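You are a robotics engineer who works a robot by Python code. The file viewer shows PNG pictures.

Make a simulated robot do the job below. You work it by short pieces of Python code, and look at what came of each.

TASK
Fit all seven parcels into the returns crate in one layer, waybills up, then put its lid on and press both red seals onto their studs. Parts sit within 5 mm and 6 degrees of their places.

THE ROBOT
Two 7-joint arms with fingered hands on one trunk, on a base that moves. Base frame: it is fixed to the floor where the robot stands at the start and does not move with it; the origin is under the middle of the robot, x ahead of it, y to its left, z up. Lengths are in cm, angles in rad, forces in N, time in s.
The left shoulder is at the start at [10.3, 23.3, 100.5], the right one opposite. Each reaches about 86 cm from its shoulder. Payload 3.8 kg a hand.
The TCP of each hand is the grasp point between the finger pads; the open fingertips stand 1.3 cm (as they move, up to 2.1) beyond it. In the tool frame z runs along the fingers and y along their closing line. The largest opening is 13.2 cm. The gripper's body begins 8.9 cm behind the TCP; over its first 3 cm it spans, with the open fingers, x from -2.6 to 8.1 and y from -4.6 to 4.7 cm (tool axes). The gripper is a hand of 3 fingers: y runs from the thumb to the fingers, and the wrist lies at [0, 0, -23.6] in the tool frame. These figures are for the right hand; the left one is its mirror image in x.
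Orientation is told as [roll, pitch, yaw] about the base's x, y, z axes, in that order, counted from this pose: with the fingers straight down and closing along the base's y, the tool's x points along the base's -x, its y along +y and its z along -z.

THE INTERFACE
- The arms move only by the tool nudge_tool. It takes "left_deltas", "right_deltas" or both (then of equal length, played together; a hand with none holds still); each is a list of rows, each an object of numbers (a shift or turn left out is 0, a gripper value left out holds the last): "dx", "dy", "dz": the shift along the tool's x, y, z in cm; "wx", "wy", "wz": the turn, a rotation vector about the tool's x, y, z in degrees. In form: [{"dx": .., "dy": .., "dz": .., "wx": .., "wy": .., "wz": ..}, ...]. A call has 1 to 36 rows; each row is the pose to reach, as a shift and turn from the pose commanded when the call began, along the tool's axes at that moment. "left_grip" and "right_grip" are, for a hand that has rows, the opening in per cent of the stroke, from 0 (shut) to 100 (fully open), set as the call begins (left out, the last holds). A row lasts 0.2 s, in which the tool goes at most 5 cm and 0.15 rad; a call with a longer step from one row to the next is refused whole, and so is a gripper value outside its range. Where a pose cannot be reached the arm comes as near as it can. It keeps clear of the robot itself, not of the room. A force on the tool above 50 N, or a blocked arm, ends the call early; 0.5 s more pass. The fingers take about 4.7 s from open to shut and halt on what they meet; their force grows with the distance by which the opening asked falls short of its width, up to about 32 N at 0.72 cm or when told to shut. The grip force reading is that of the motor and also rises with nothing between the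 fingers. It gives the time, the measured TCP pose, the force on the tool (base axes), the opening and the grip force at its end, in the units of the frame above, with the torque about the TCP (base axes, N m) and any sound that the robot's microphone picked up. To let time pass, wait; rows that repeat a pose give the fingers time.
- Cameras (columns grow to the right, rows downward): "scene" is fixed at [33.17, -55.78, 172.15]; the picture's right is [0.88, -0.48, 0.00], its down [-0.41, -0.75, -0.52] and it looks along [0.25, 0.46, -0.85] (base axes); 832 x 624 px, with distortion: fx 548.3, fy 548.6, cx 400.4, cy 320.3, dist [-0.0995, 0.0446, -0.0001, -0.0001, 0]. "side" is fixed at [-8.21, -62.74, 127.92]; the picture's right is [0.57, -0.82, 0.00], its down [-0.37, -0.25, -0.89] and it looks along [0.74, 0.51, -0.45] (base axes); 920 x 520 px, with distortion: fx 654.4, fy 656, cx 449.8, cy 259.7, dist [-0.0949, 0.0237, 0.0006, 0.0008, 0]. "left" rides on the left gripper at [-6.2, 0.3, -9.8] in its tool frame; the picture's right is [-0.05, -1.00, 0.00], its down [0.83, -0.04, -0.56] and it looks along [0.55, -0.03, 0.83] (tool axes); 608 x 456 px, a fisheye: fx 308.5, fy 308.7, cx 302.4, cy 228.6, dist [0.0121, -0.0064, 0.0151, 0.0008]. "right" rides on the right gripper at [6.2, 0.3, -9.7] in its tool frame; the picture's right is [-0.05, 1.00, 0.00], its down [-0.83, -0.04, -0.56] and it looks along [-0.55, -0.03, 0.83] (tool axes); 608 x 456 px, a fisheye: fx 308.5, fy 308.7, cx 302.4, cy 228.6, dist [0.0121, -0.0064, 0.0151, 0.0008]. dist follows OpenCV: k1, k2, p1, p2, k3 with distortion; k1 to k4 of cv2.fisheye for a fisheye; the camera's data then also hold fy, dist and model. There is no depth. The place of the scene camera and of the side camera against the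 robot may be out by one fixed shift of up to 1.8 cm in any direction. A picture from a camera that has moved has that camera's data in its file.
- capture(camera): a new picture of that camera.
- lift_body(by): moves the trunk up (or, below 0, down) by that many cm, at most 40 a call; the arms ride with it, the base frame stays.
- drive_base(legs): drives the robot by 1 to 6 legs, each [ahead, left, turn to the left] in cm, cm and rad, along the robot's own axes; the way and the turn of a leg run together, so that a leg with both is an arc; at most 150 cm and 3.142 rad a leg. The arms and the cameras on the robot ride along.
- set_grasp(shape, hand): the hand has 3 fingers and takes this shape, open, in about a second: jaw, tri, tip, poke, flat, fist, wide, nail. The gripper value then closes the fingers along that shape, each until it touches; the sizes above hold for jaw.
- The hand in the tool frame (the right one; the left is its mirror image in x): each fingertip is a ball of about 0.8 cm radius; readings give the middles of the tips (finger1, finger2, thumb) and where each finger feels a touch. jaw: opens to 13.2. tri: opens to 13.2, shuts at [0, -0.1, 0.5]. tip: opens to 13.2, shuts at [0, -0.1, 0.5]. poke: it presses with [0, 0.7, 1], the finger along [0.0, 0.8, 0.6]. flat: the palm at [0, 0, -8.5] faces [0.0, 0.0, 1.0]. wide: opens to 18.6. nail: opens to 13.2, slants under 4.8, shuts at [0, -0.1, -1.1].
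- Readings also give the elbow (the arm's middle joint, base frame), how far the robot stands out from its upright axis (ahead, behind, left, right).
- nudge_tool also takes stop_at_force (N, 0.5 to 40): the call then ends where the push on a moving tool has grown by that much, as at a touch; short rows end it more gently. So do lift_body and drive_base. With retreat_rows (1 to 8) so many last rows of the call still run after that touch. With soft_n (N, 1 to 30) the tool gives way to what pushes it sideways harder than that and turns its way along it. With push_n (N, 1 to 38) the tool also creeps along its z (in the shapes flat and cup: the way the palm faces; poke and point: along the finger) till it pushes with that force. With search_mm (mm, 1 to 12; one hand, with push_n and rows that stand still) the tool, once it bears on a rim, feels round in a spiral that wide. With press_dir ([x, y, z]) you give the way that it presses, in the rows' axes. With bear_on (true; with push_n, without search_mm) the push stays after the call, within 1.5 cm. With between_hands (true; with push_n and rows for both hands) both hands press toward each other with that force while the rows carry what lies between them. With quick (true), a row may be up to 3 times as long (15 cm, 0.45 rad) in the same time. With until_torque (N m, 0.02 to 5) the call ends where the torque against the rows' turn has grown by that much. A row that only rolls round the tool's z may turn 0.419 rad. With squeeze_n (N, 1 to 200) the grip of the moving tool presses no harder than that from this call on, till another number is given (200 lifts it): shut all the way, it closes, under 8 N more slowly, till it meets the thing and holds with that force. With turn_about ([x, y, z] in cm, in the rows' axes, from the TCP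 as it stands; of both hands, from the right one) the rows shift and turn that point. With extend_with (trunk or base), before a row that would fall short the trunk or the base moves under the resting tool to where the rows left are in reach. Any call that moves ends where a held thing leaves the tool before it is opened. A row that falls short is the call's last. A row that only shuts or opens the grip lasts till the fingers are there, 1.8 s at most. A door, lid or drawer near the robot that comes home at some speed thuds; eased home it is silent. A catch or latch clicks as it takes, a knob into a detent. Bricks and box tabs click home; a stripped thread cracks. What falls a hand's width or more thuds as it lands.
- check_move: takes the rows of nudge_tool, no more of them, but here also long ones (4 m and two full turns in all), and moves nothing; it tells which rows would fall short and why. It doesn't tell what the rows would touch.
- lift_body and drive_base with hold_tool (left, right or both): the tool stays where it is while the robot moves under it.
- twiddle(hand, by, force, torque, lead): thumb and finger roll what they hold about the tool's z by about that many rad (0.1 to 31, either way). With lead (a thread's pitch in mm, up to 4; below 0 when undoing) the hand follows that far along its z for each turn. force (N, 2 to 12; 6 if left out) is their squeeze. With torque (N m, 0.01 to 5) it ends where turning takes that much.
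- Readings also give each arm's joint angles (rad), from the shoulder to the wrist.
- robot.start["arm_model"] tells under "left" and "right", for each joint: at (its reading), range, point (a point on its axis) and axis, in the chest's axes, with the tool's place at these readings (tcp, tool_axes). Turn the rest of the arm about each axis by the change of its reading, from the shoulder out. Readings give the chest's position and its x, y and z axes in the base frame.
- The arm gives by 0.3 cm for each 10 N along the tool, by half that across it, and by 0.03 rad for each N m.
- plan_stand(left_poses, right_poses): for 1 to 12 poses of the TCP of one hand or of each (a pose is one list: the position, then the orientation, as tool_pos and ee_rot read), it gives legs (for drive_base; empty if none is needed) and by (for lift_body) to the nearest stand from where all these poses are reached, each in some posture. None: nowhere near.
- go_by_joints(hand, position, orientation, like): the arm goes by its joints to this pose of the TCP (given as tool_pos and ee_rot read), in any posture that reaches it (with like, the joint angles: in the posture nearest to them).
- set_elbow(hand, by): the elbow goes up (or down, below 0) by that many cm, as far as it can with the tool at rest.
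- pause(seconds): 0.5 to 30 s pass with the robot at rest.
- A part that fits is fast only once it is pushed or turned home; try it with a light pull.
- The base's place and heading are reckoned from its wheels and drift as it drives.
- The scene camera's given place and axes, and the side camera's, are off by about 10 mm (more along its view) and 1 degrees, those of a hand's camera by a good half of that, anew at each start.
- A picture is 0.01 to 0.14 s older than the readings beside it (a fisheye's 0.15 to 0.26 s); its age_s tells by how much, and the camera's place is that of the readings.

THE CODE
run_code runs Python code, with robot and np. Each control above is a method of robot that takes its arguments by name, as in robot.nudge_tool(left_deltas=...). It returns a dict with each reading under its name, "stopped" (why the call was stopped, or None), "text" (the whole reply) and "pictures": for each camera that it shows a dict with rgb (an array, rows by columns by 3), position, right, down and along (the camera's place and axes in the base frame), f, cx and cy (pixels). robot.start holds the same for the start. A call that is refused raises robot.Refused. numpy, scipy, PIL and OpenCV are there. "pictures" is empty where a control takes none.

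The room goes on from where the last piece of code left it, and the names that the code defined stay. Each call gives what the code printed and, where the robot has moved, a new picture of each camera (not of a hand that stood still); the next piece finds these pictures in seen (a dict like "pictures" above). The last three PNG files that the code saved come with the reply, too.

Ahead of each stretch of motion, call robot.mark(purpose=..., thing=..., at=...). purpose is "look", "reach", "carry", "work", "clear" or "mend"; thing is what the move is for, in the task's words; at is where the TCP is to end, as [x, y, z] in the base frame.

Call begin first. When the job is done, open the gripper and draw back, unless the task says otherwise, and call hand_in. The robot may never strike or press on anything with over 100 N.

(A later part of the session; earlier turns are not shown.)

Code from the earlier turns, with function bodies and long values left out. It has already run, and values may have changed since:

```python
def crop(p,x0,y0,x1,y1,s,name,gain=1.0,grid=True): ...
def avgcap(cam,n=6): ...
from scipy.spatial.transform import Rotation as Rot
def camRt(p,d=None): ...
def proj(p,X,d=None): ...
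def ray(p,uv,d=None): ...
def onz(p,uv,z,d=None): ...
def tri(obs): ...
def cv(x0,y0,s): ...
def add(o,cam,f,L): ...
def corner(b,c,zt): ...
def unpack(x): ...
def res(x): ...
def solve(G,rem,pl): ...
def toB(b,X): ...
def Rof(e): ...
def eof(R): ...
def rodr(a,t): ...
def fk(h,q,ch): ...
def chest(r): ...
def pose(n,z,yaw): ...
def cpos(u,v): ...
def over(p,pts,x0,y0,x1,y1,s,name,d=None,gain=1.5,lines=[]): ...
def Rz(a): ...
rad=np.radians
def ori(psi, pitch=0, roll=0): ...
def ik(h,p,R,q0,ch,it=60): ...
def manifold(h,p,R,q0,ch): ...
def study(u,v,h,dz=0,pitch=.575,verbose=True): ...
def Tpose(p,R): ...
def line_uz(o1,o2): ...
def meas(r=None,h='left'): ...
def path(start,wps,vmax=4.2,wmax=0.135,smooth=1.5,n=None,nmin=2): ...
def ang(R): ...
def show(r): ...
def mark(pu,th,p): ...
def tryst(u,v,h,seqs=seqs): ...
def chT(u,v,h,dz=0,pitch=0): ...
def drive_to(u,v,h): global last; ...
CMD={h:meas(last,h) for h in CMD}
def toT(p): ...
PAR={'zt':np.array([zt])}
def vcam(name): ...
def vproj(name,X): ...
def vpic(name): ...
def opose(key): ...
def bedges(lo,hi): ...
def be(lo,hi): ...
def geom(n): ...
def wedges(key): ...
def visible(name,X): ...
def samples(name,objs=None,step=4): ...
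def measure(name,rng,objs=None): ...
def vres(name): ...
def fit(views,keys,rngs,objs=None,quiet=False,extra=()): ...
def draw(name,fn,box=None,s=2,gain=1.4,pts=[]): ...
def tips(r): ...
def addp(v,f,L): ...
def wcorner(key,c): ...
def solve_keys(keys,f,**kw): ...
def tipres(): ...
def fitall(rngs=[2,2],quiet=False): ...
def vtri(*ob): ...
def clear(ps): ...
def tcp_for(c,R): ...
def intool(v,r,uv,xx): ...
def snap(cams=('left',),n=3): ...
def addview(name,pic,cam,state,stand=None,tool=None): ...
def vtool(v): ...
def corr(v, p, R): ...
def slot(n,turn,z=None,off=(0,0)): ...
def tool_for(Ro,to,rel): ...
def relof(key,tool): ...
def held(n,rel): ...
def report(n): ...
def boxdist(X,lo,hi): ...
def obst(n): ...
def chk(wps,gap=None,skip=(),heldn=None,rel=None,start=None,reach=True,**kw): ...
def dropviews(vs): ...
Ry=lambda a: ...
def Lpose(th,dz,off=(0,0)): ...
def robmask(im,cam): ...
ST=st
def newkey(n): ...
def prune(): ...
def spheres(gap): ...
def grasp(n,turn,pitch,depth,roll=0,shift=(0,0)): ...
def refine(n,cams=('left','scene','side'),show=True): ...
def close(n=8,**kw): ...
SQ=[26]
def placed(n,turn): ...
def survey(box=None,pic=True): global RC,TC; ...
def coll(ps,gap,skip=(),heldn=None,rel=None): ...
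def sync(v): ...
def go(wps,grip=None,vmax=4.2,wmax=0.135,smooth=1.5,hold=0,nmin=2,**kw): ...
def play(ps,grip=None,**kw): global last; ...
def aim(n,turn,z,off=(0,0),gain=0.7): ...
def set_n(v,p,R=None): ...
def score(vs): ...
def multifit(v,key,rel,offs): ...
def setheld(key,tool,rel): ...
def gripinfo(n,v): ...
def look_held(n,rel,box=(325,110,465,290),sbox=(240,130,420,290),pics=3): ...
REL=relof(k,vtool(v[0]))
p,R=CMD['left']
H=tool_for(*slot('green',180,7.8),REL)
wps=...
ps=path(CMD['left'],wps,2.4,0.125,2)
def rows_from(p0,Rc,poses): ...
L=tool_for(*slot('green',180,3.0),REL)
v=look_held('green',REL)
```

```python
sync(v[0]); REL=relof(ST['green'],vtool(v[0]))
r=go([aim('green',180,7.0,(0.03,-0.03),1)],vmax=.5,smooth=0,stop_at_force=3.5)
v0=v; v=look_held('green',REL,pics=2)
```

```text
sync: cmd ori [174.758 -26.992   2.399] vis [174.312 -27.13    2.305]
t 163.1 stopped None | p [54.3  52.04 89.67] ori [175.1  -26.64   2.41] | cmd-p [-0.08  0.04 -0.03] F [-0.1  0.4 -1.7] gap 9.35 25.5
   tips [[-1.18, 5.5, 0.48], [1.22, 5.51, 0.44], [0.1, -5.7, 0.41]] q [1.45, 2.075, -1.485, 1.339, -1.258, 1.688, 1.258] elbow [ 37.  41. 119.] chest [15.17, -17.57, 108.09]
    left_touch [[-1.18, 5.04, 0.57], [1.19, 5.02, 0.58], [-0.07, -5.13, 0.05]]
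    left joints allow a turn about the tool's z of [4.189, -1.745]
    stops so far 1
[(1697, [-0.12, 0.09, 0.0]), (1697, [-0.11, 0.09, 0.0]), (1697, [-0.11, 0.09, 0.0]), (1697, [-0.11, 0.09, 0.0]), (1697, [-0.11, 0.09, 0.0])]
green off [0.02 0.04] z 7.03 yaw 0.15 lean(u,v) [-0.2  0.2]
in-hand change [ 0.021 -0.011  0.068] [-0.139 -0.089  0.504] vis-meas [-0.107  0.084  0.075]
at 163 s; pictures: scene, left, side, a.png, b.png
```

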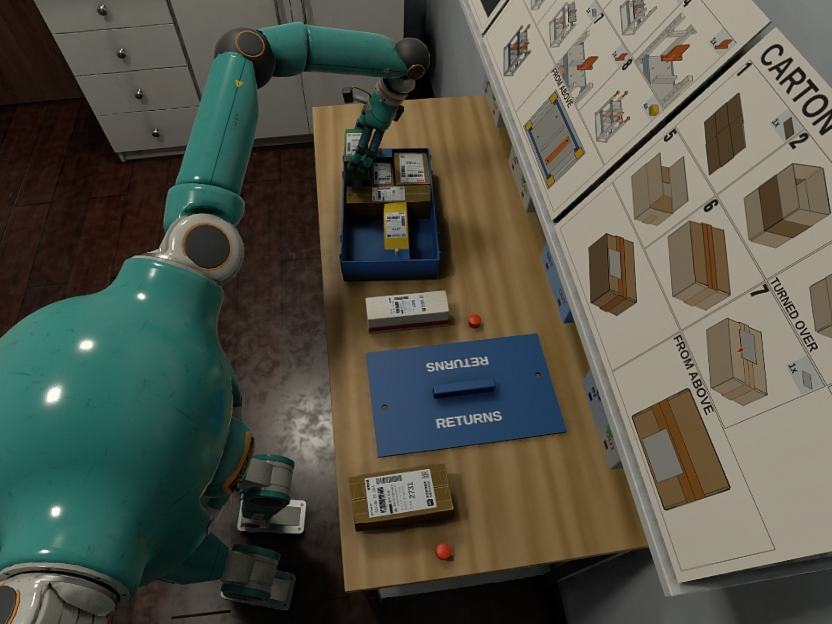

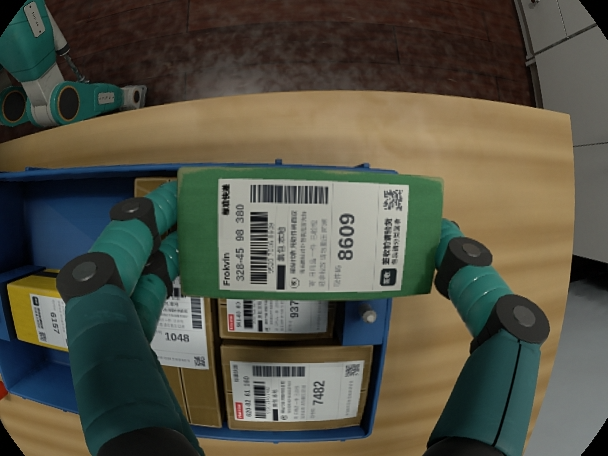

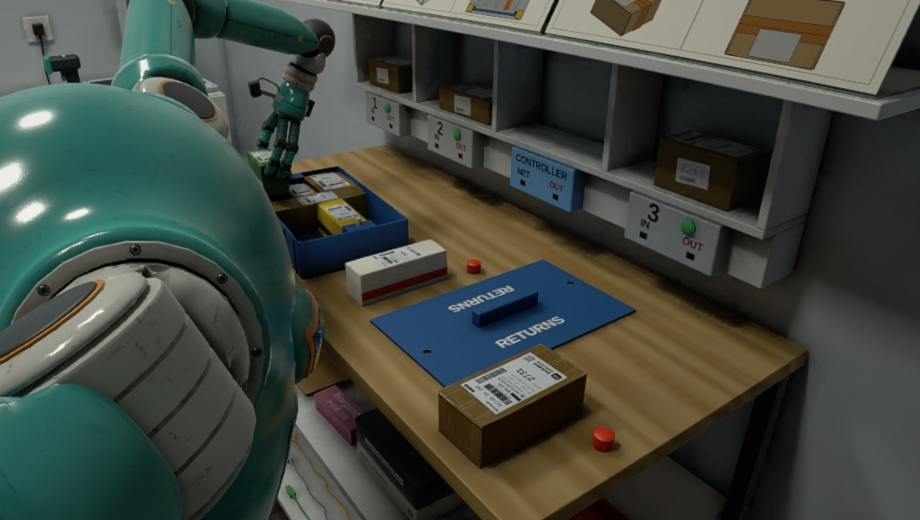

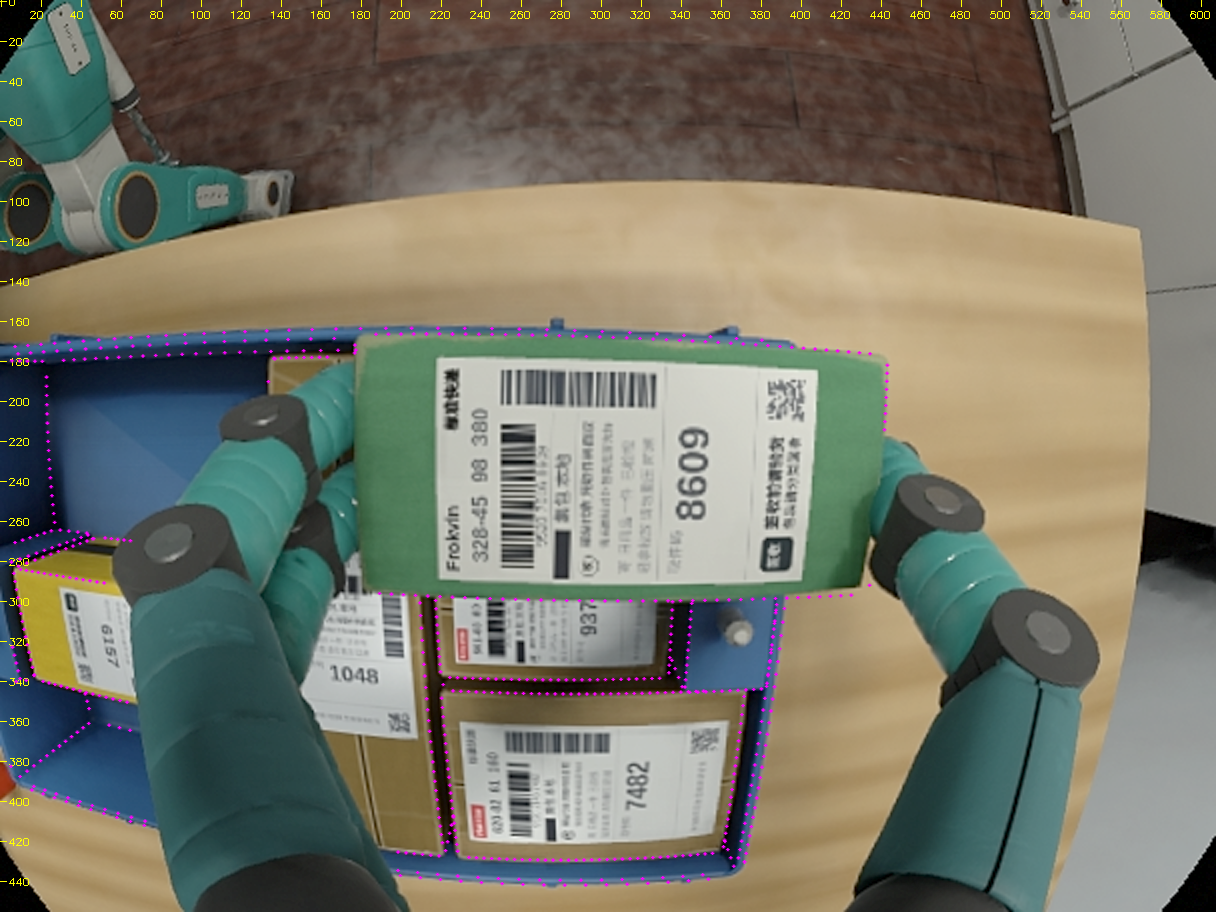

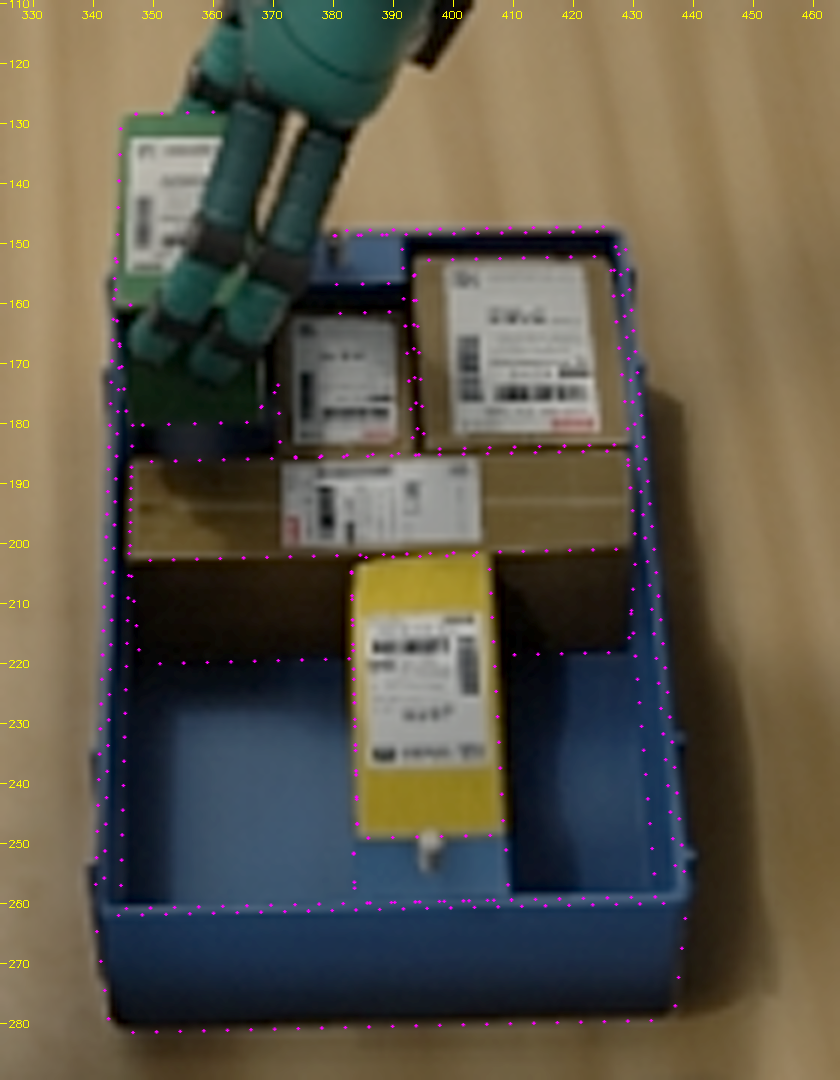

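```python
p,R=CMD['left']
r=go([(p-[0,0,3.75],R)],vmax=.45,smooth=0,stop_at_force=3.5)
dropviews(v0); v0=v; v=look_held('green',REL,pics=3)
print(coll([vtool(v[0])],9.35,skip=('green',)),coll([vtool(v[0])],11,skip=('green',)))
```

```text
t 165.9 stopped stopped in row 11 (left hand): the force on the tool changed by as much as was asked; the commanded pose now lies on the row's line, as far along as the tool got | p [54.07 52.14 86.18] ori [175.04 -26.53   2.18] | cmd-p [-0.08  0.04 -0.03] F [-0.2 -0.4 -0.7] gap 9.33 26.5
   tips [[-1.18, 5.5, 0.48], [1.22, 5.51, 0.44], [0.1, -5.7, 0.41]] q [1.401, 2.039, -1.534, 1.342, -1.227, 1.588, 1.267] elbow [ 38.  41. 118.] chest [15.16, -17.58, 108.09]
    left_touch [[-1.25, 5.05, 0.6], [1.2, 5.08, 0.65], [0.01, -5.1, 0.06]]
    left joints allow a turn about the tool's z of [4.189, -1.745]
    stops so far 1
    stopped in row 11 (left hand) the force on the tool changed by as much as was asked; the commanded pose now lies on the row's line, as far along as the tool got
[(1587, [-0.1, 0.08, -0.31]), (1587, [-0.1, 0.07, -0.31]), (1587, [-0.1, 0.07, -0.31]), (1530, [-0.09, -0.12, -0.37]), (1507, [0.22, 0.08, -0.23])]
green off [-0.2   0.08] z 3.23 yaw 0.19 lean(u,v) [-0.4  0.3]
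in-hand change [ 0.115 -0.033  0.228] [0.026 0.068 0.552] vis-meas [-0.096  0.042 -0.052]
{'hand-crate': (0.47, 0), 'hand-small': (2.01, 0), 'hand-long': (0.32, 0)} {'hand-crate': (0.67, 0), 'hand-small': (2.23, 0), 'hand-long': (0.3, 0)}
at 166 s; pictures: scene, left, side, a.png, b.png, c.png
```

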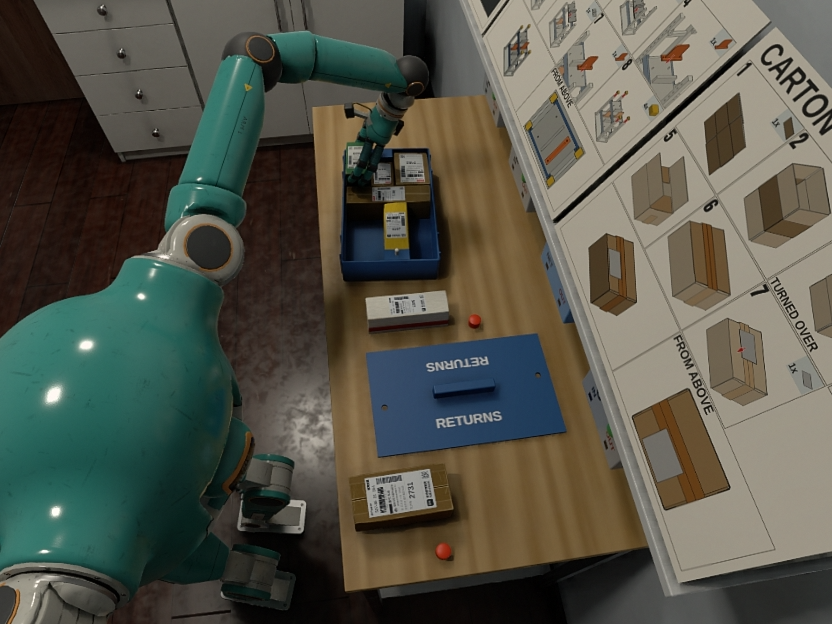

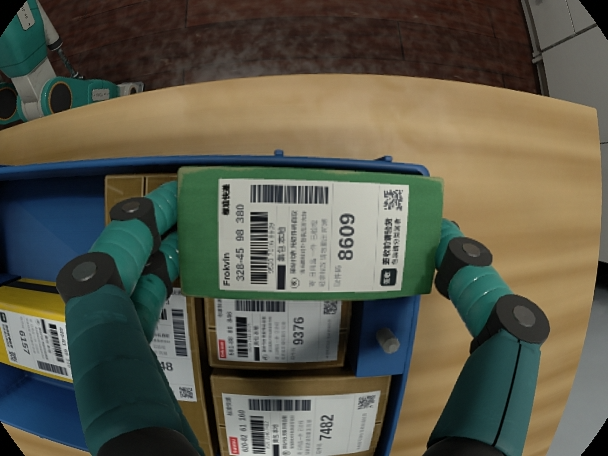

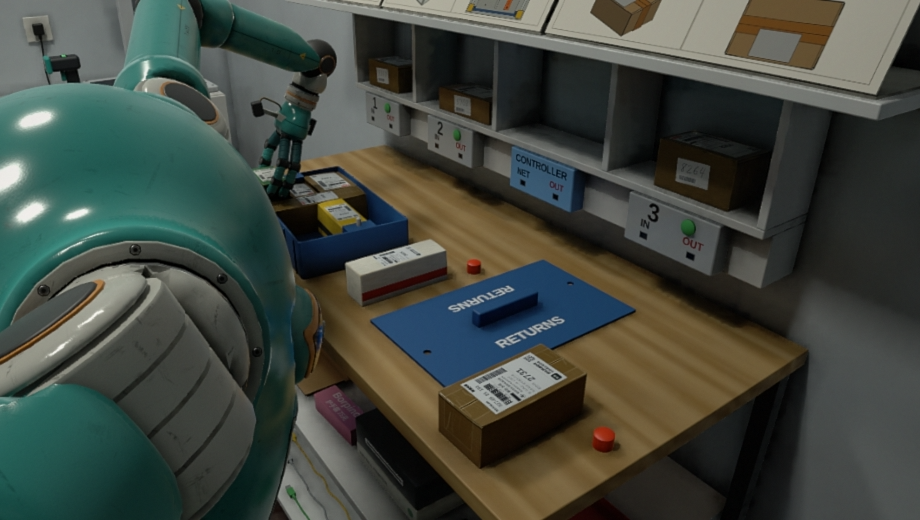

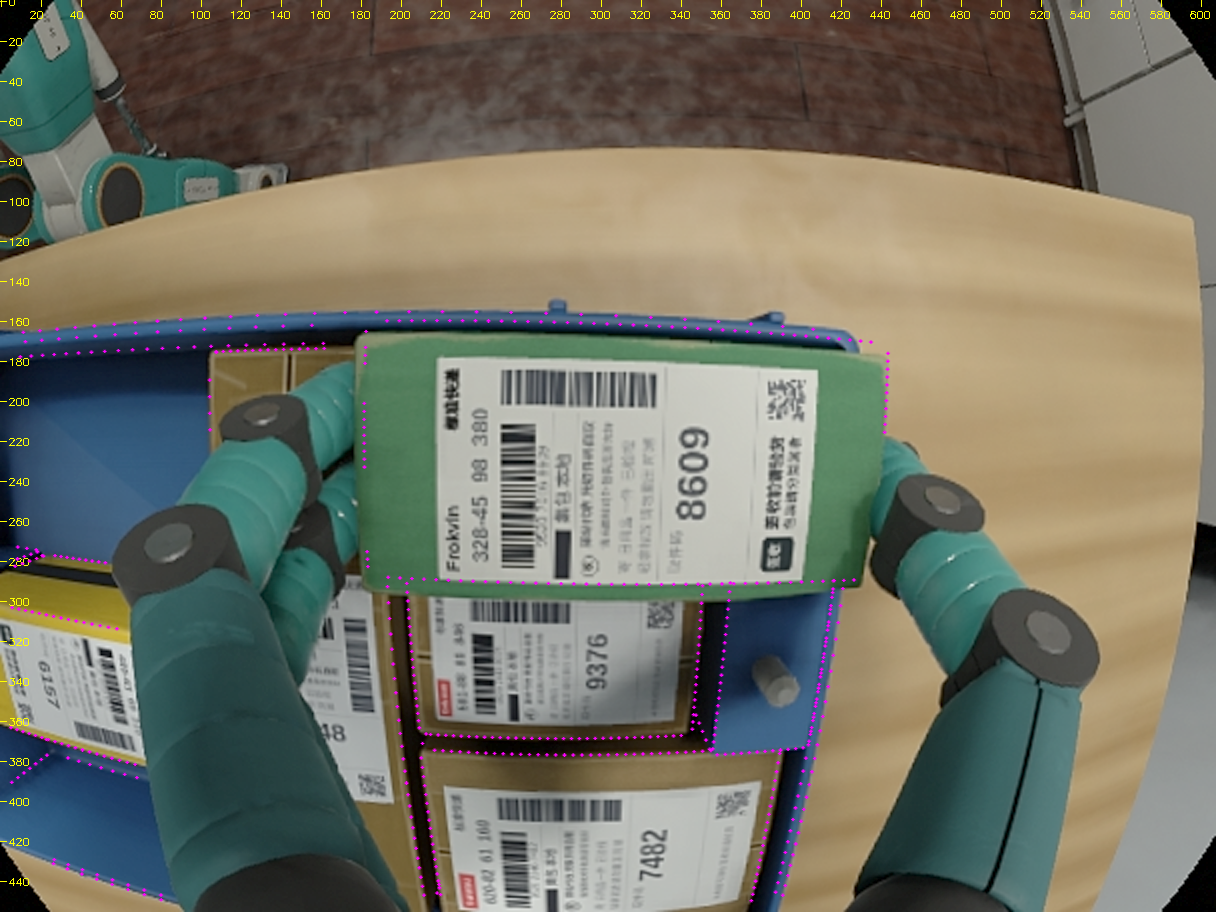

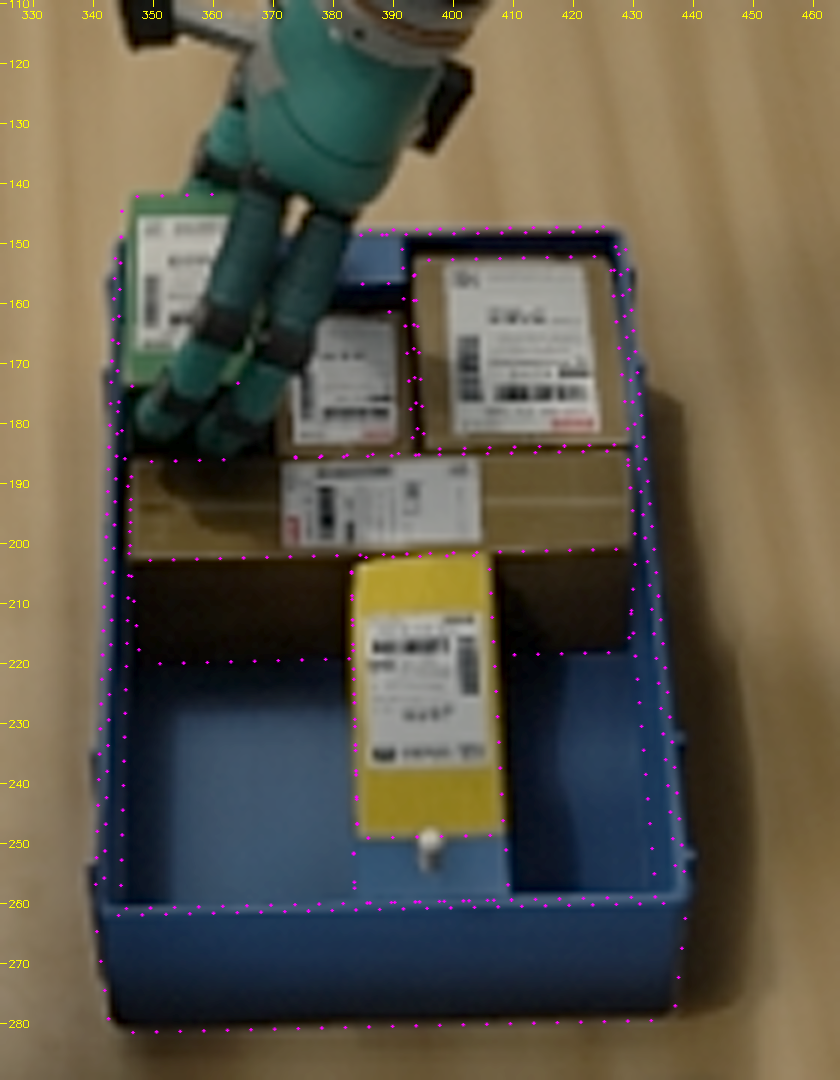

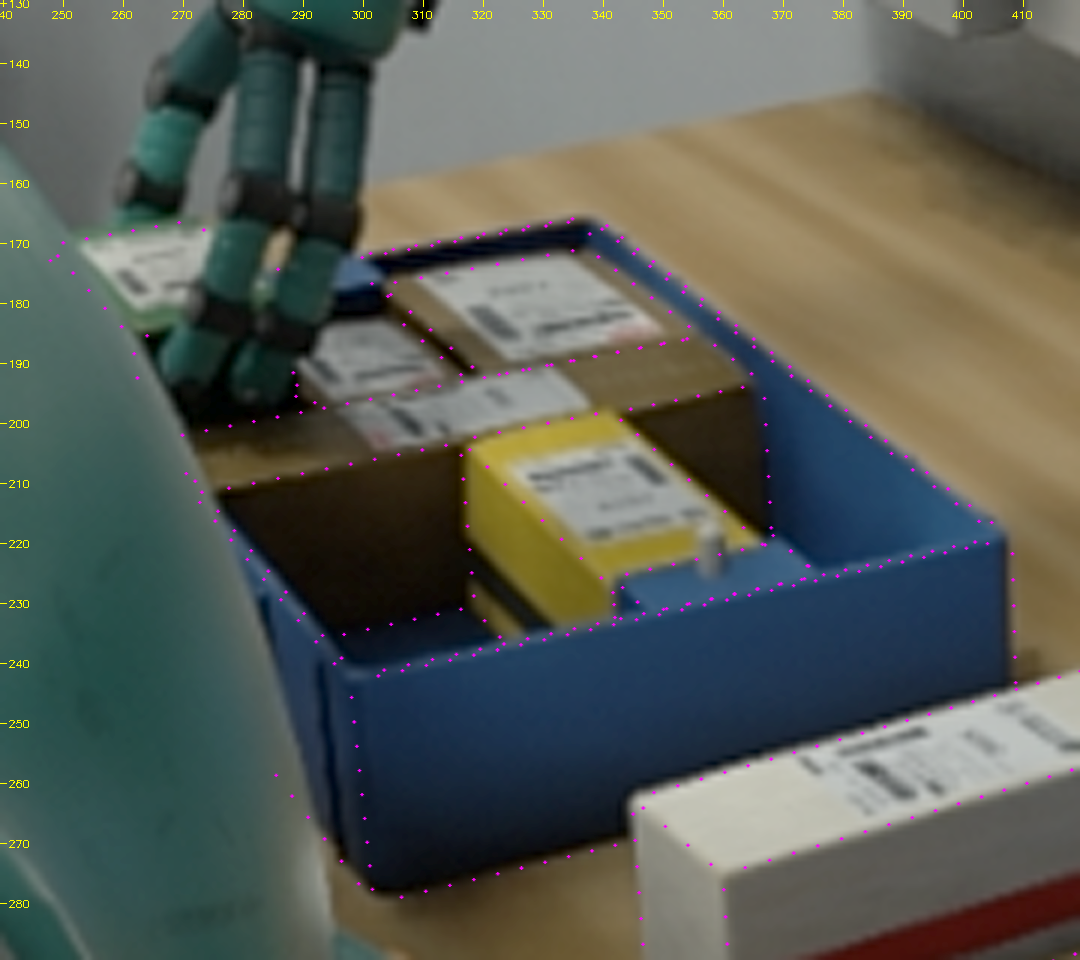

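```python
p,R=CMD['left']
up=(p+[0.5,-2.0,7],Rz(rad(-15))@R)
mark('clear','green parcel',up[0])
ps=[CMD['left']]*3+path(CMD['left'],[(p+[0,0,3],R),up],2.0,0.135,1)
r=play(ps,grip=82)
dropviews(v); dropviews(v0); placed('green',180); v=survey()
```

```text
t 169.0 stopped None | p [54.74 50.13 93.18] ori [159.8  -26.7    1.95] | cmd-p [-0.25  0.04 -0.03] F [-0.2 -0.3  0.2] gap 10.96 0.1
   tips [[-1.2, 6.16, 0.67], [1.19, 6.29, 0.41], [0.04, -6.28, 0.35]] q [1.449, 2.149, -1.347, 1.517, -1.349, 1.742, 1.143] elbow [ 35.  41. 120.] chest [15.17, -17.58, 108.09]
    left joints allow a turn about the tool's z of [4.014, -1.745]
    stops so far 1
crate [59.676 41.19  -0.09 ]
green off [0.11 0.17] z 0.36 yaw 1.12 lean(u,v) [0. 0.]
med off [0.21 0.07] z 0.36 yaw 0.36 lean(u,v) [0. 0.]
yellow off [0.06 0.05] z 0.36 yaw -0.11 lean(u,v) [0. 0.]
small off [ 0.13 -0.  ] z 0.36 yaw 0.36 lean(u,v) [0. 0.]
long off [ 0.07 -0.04] z 0.36 yaw 0.14 lean(u,v) [0. 0.]
at 169 s; pictures: scene, left, side, a.png
```

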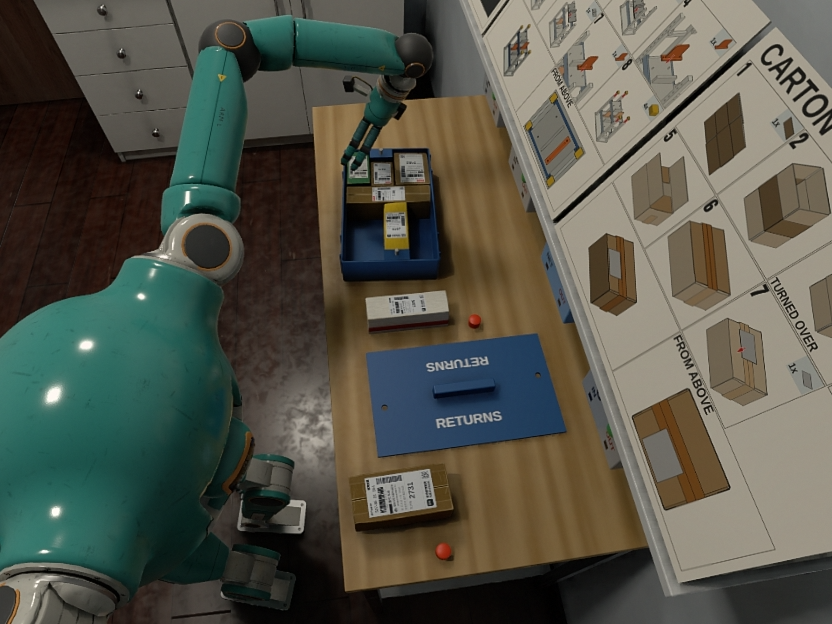

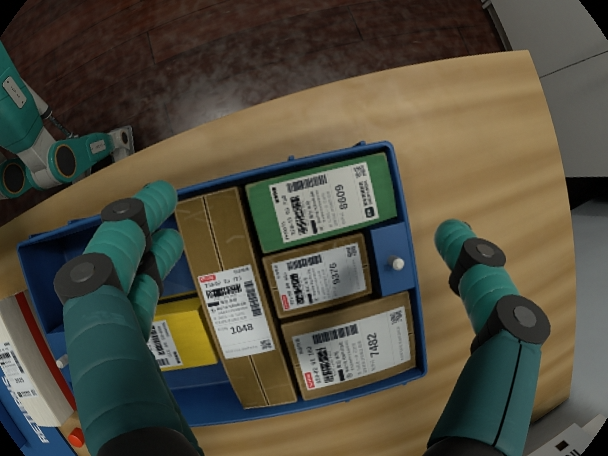

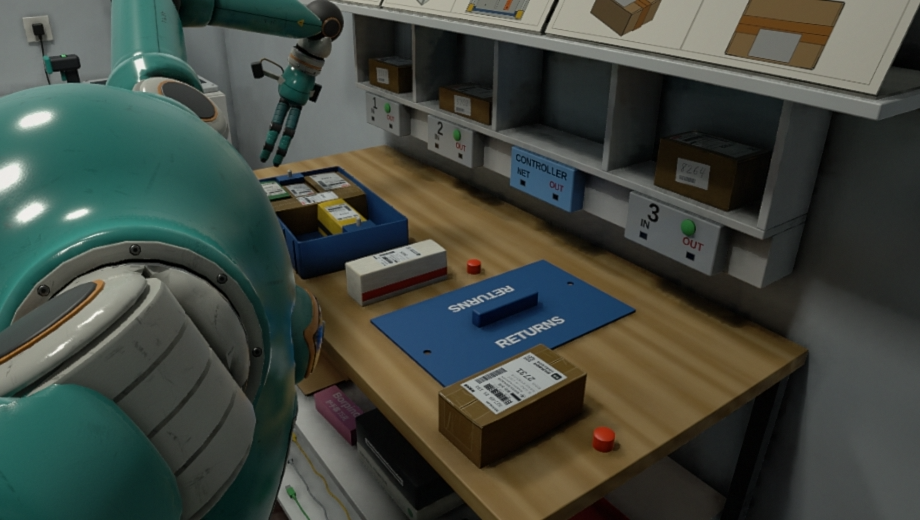

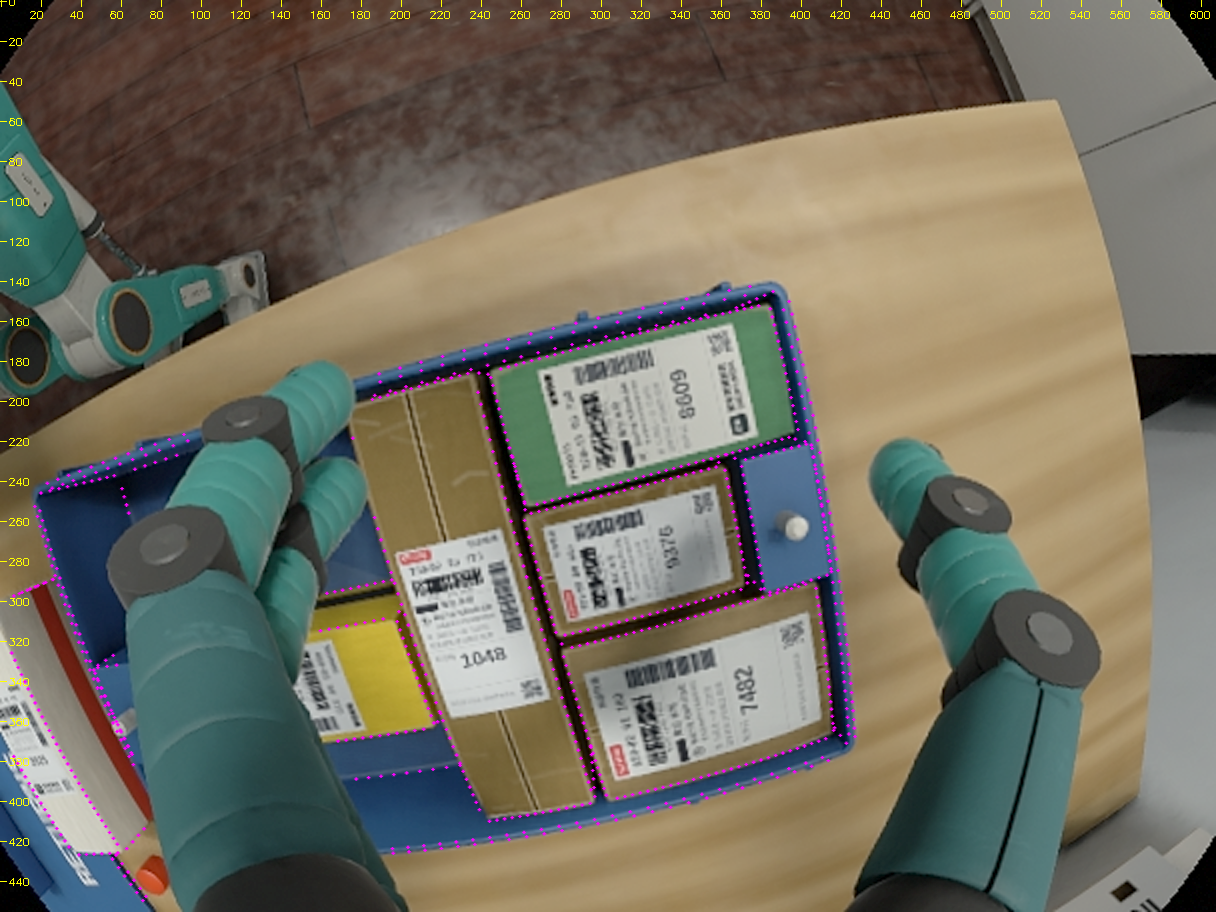

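```python
sync(v[0]); VS=[v]
def reachtxt(wpss):
    ps=[]; st=CMD['left']
    for w in wpss:
        ps+=path(st,[w],12,0.4,0,nmin=1,n=2); st=w
    return robot.check_move(left_deltas=rows_from(*CMD['left'],ps))['text'].split('\n')[0]
for pitch in (0,-10):
    G=grasp('white',180,pitch,1.0,3.5); rel=relof(ST['white'],G)
    pre=(G[0]+[0,0,3.8],G[1])
    print('pitch',pitch,G[0],ang(G[1]))
    w1=[(np.array([59,24,92.]),ori(175,pitch-4,3)),pre,G]
    chk(w1,gap=6.8,skip=('white',),smooth=3)
    H=tool_for(*slot('white',-90,7.8),rel); L=tool_for(*slot('white',-90,3.1),rel)
    print(H[0],ang(H[1]))
    w2=[(G[0]+[0,0,10.5],G[1]),(H[0]+[0,0,3],H[1]),H,L]
    chk(w2,gap=4.3,heldn='white',rel=rel,start=G,vmax=3,reach=False)
    print(reachtxt(w1+w2))
```

```text
sync: cmd ori [159.899 -26.854   2.129] vis [159.862 -26.752   1.987]
pitch 0 [60.294 15.584 82.731] [179.845   0.      3.5  ]
12 {'hand-crate': (2.53, 45)} every row is in reach
[65.371 32.845 90.531] [84.852  0.     3.5  ]
21 {'held-table': (0.32, 0), 'held-crate': (0.29, 55), 'held-yellow': (0.31, 55), 'held-long': (0.37, 56), 'hand-crate': (0.13, 59), 'hand-yellow': (0.29, 59)} 
every row is in reach
pitch -10 [60.377 15.584 82.724] [179.845 -10.      3.5  ]
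12 {'hand-crate': (2.53, 45), 'hand-table': (2.87, 59)} every row is in reach
[65.364 32.763 90.524] [ 84.852 -10.      3.5  ]
21 {'held-table': (0.32, 0), 'held-crate': (0.29, 55), 'held-yellow': (0.31, 55), 'held-long': (0.37, 56), 'hand-crate': (0.12, 59), 'hand-yellow': (0.09, 59)} 
every row is in reach
at 169 s; pictures: scene, side
```

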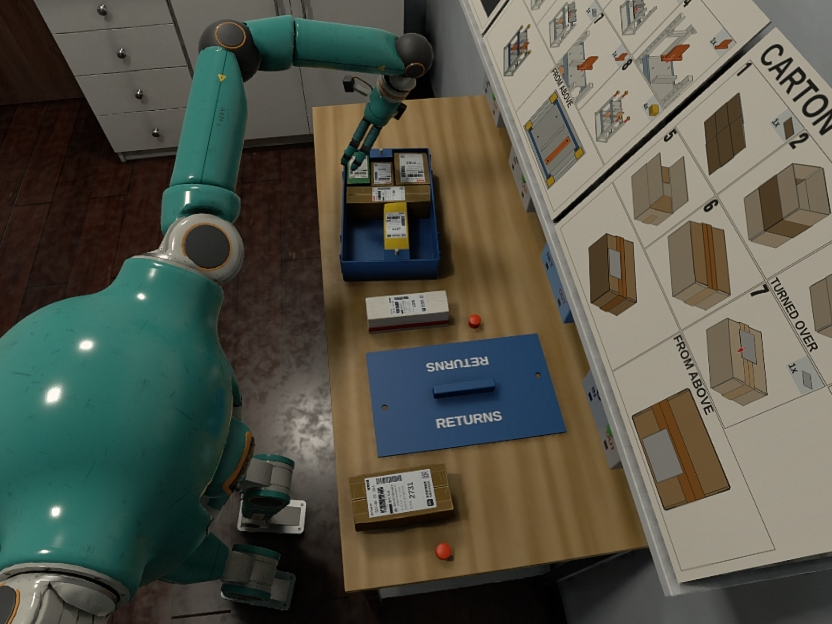

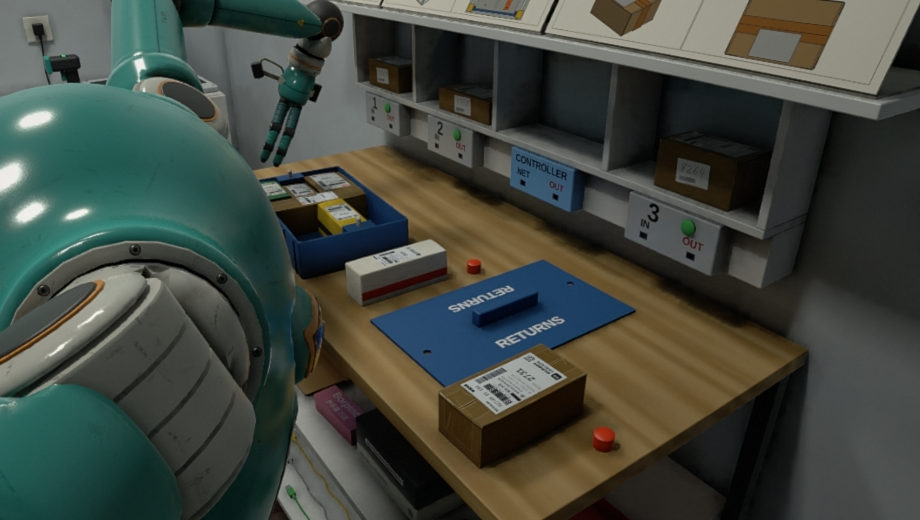

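```python
G=grasp('white',180,-4,1.0,3.5); pre=(G[0]+[0,0,3.5],G[1])
mark('reach','white parcel',G[0])
r=go([(np.array([59.3,21,91.5]),ori(177,-7,3)),pre],grip=52,vmax=3.6,smooth=3)
v=refine('white'); sync(v[0]); print(PAR[ST['white']]); gripinfo('white',v[0]); VS.append(v)
```

```text
t 171.9 stopped None | p [60.26 15.31 86.3 ] ori [179.8   -4.13   3.32] | cmd-p [ 0.07  0.27 -0.07] F [0.2 0.6 0.8] gap 6.77 0.0
   tips [[-1.19, 4.21, 0.45], [1.17, 4.24, 0.52], [0.06, -4.34, 0.48]] q [1.525, 1.768, -1.093, 2.241, -1.4, 1.473, 2.649] elbow [ 46.  39. 115.] chest [15.15, -17.58, 108.14]
    left joints allow a turn about the tool's z of [5.585, -0.349]
    stops so far 1
{'l47': (588, 0.24), 'scene47': (629, 0.21), 'side47': (744, 0.2)}
white.0 [60.271 15.624 -0.004] +- [0.015 0.014 0.002]
vis-cmd [-0.209 -0.236  0.282] [179.808  -4.183   3.202]
sync: cmd ori [179.6    -4.022   3.163] vis [179.808  -4.183   3.202]
[60.271 15.624 -0.004]
tips in parcel (x,y,depth) [[-1.38, -4.46, 2.66], [0.97, -4.48, 2.42], [-0.11, 4.08, 3.02]]
at 172 s; pictures: scene, left, side, a.png
```

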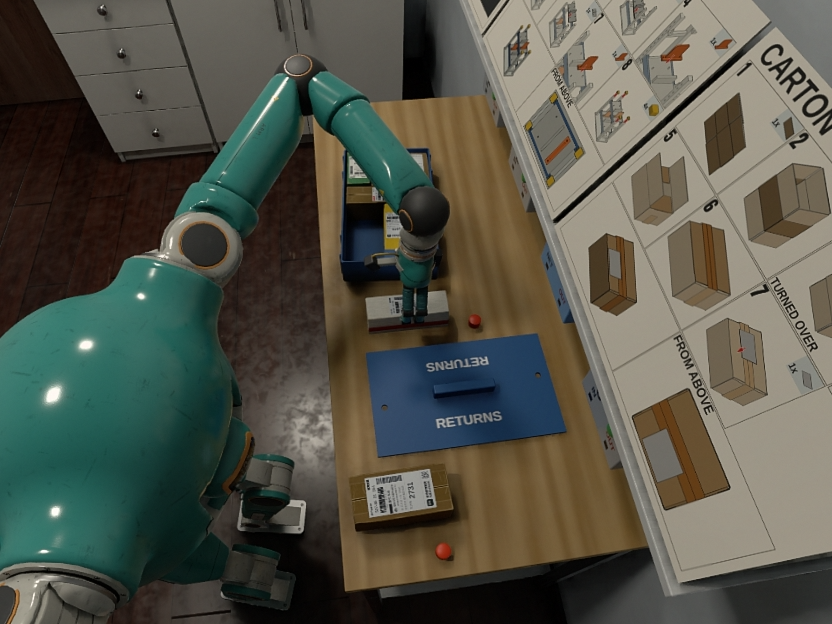

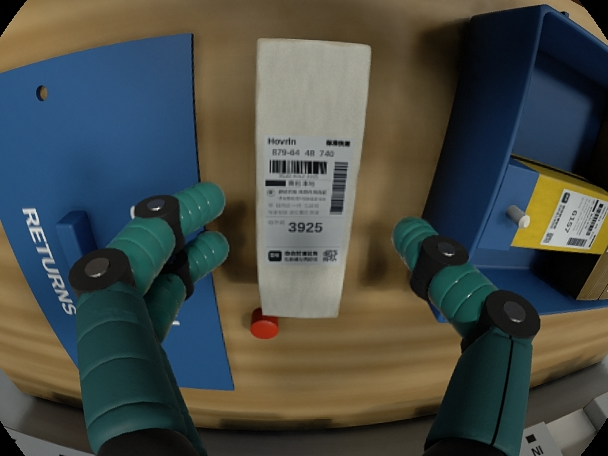

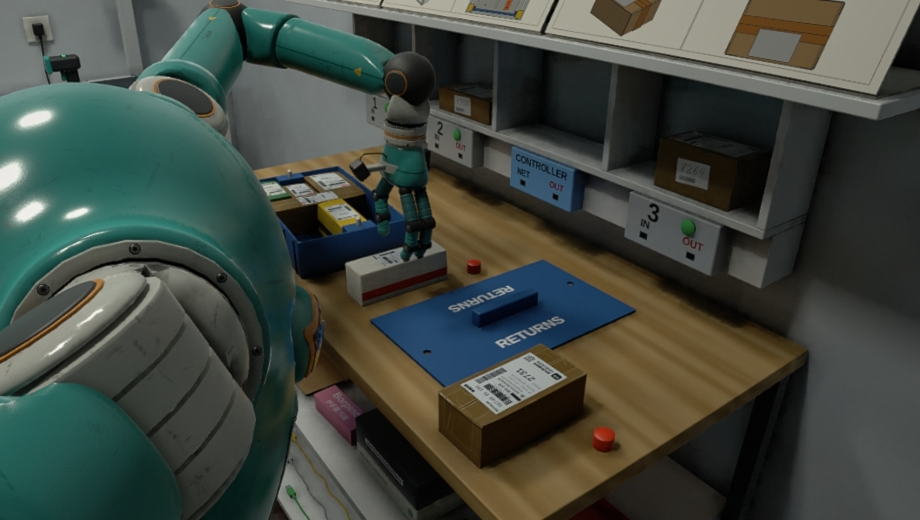

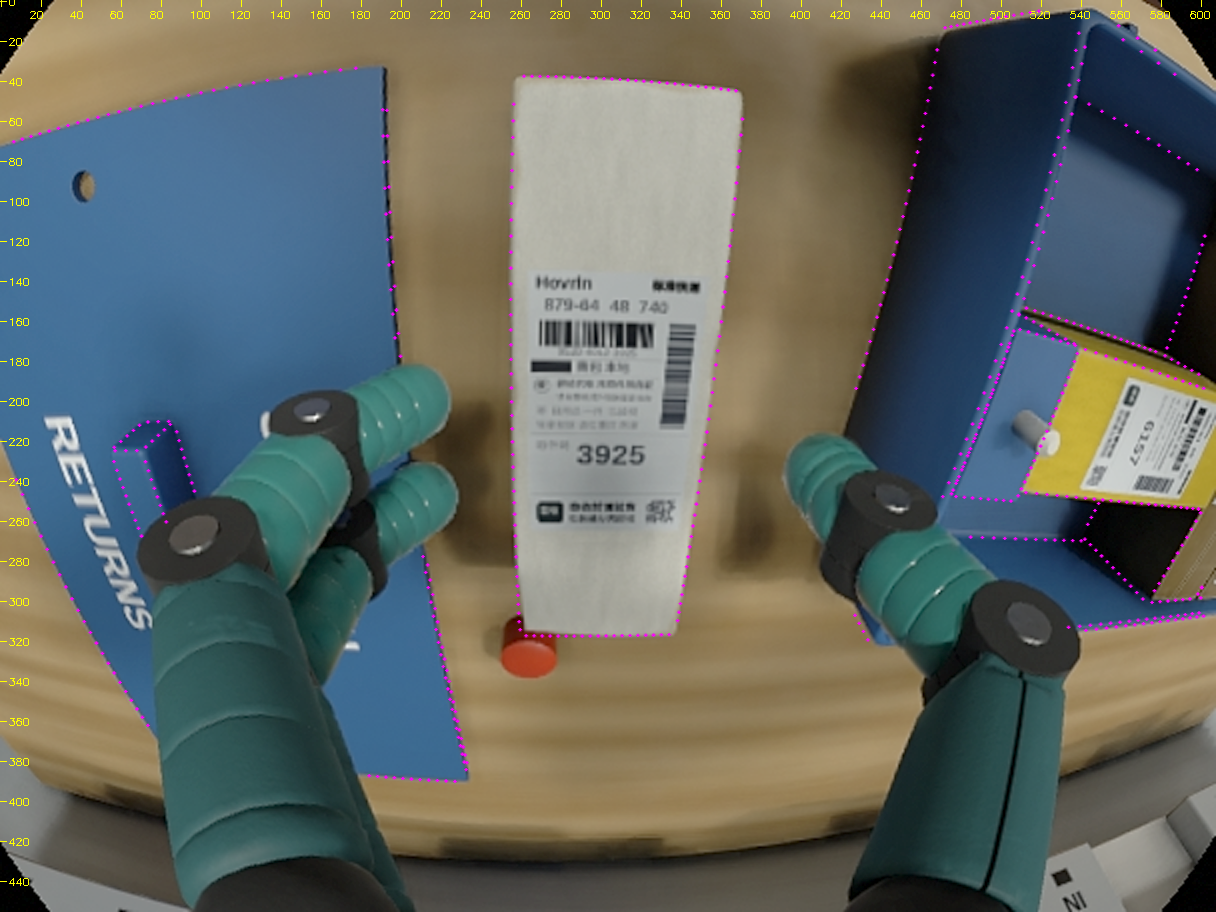

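```python
G=grasp('white',180,-4,1.05,3.5)
r=go([G],vmax=1.2,smooth=0)
v=refine('white',show=False); sync(v[0]); gripinfo('white',v[0])
e=G[0]-CMD['left'][0]; print('err',e)
tg=(CMD['left'][0]+(0.7*e if np.abs(e).max()>0.2 else 0),CMD['left'][1])
r=play([tg],grip=0)
if r['left_finger_force']<0.85*SQ[0]: r=play([CMD['left']]*3)
if r['left_finger_force']<0.85*SQ[0]: r=play([CMD['left']]*2)
k=newkey('white'); v=refine('white'); REL=relof(k,vtool(v[0])); sync(v[0]); gripinfo('white',v[0])
```

```text
t 173.4 stopped None | p [60.5  15.52 82.51] ori [179.68  -4.01   3.78] | cmd-p [-0.2   0.03  0.17] F [-1.7 -0.3 -1.1] gap 6.77 0.0
   tips [[-1.19, 4.21, 0.45], [1.17, 4.24, 0.52], [0.06, -4.34, 0.48]] q [1.503, 1.73, -1.196, 2.234, -1.499, 1.391, 2.663] elbow [ 47.  38. 114.] chest [15.06, -17.63, 108.33]
    left joints allow a turn about the tool's z of [5.585, -0.349]
    stops so far 1
{'l48': (501, 0.3), 'scene48': (650, 0.21), 'side48': (729, 0.21)}
white.0 [60.284 15.622 -0.004] +- [0.014 0.015 0.002]
vis-cmd [ 0.031 -0.212  0.013] [179.636  -4.149   3.596]
sync: cmd ori [179.727  -4.013   3.453] vis [179.636  -4.149   3.596]
tips in parcel (x,y,depth) [[-1.2, -4.46, -1.19], [1.15, -4.49, -1.43], [0.1, 4.07, -0.77]]
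err [-0.031  0.212 -0.013]
t 174.1 stopped None | p [60.59 15.65 82.51] ori [179.68  -4.01   3.72] | cmd-p [-0.28 -0.17  0.17] F [ 0.1 -0.2 -0.2] gap 5.48 0.1
   tips [[-1.16, 3.56, 0.56], [1.15, 3.65, 0.44], [0.02, -3.68, 0.36]] q [1.501, 1.735, -1.196, 2.232, -1.497, 1.389, 2.658] elbow [ 47.  38. 114.] chest [15.06, -17.62, 108.33]
    left joints allow a turn about the tool's z of [5.585, -0.349]
    stops so far 1
t 175.2 stopped None | p [60.59 15.65 82.49] ori [179.68  -4.01   3.72] | cmd-p [-0.28 -0.17  0.19] F [ 0.4 -1.  -0.4] gap 4.39 25.9
   tips [[-1.22, 2.97, 0.43], [1.23, 3.01, 0.48], [-0.02, -3.05, 0.37]] q [1.499, 1.735, -1.196, 2.232, -1.497, 1.388, 2.658] elbow [ 47.  38. 114.] chest [15.06, -17.62, 108.33]
    left_mean force [0.02, -0.36, 0.3]
    left_touch [[-1.18, 2.4, 0.49], [1.09, 2.49, 0.54], [0.02, -2.36, 0.28]]
    right_mean force [0.12, -0.07, 0.15]
    left joints allow a turn about the tool's z of [5.585, -0.349]
    stops so far 1
{'l49': (504, 0.27), 'scene49': (649, 0.22), 'side49': (724, 0.21)}
white.k44 [60.289 15.586 -0.006] +- [0.013 0.015 0.002]
vis-cmd [ 0.171 -0.003 -0.256] [179.625  -4.13    3.464]
sync: cmd ori [179.71   -4.03    3.451] vis [179.625  -4.13    3.464]
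tips in parcel (x,y,depth) [[-1.07, -3.04, -1.35], [1.37, -3.08, -1.58], [0.17, 2.96, -1.01]]
at 175 s; pictures: scene, left, side, a.png
```

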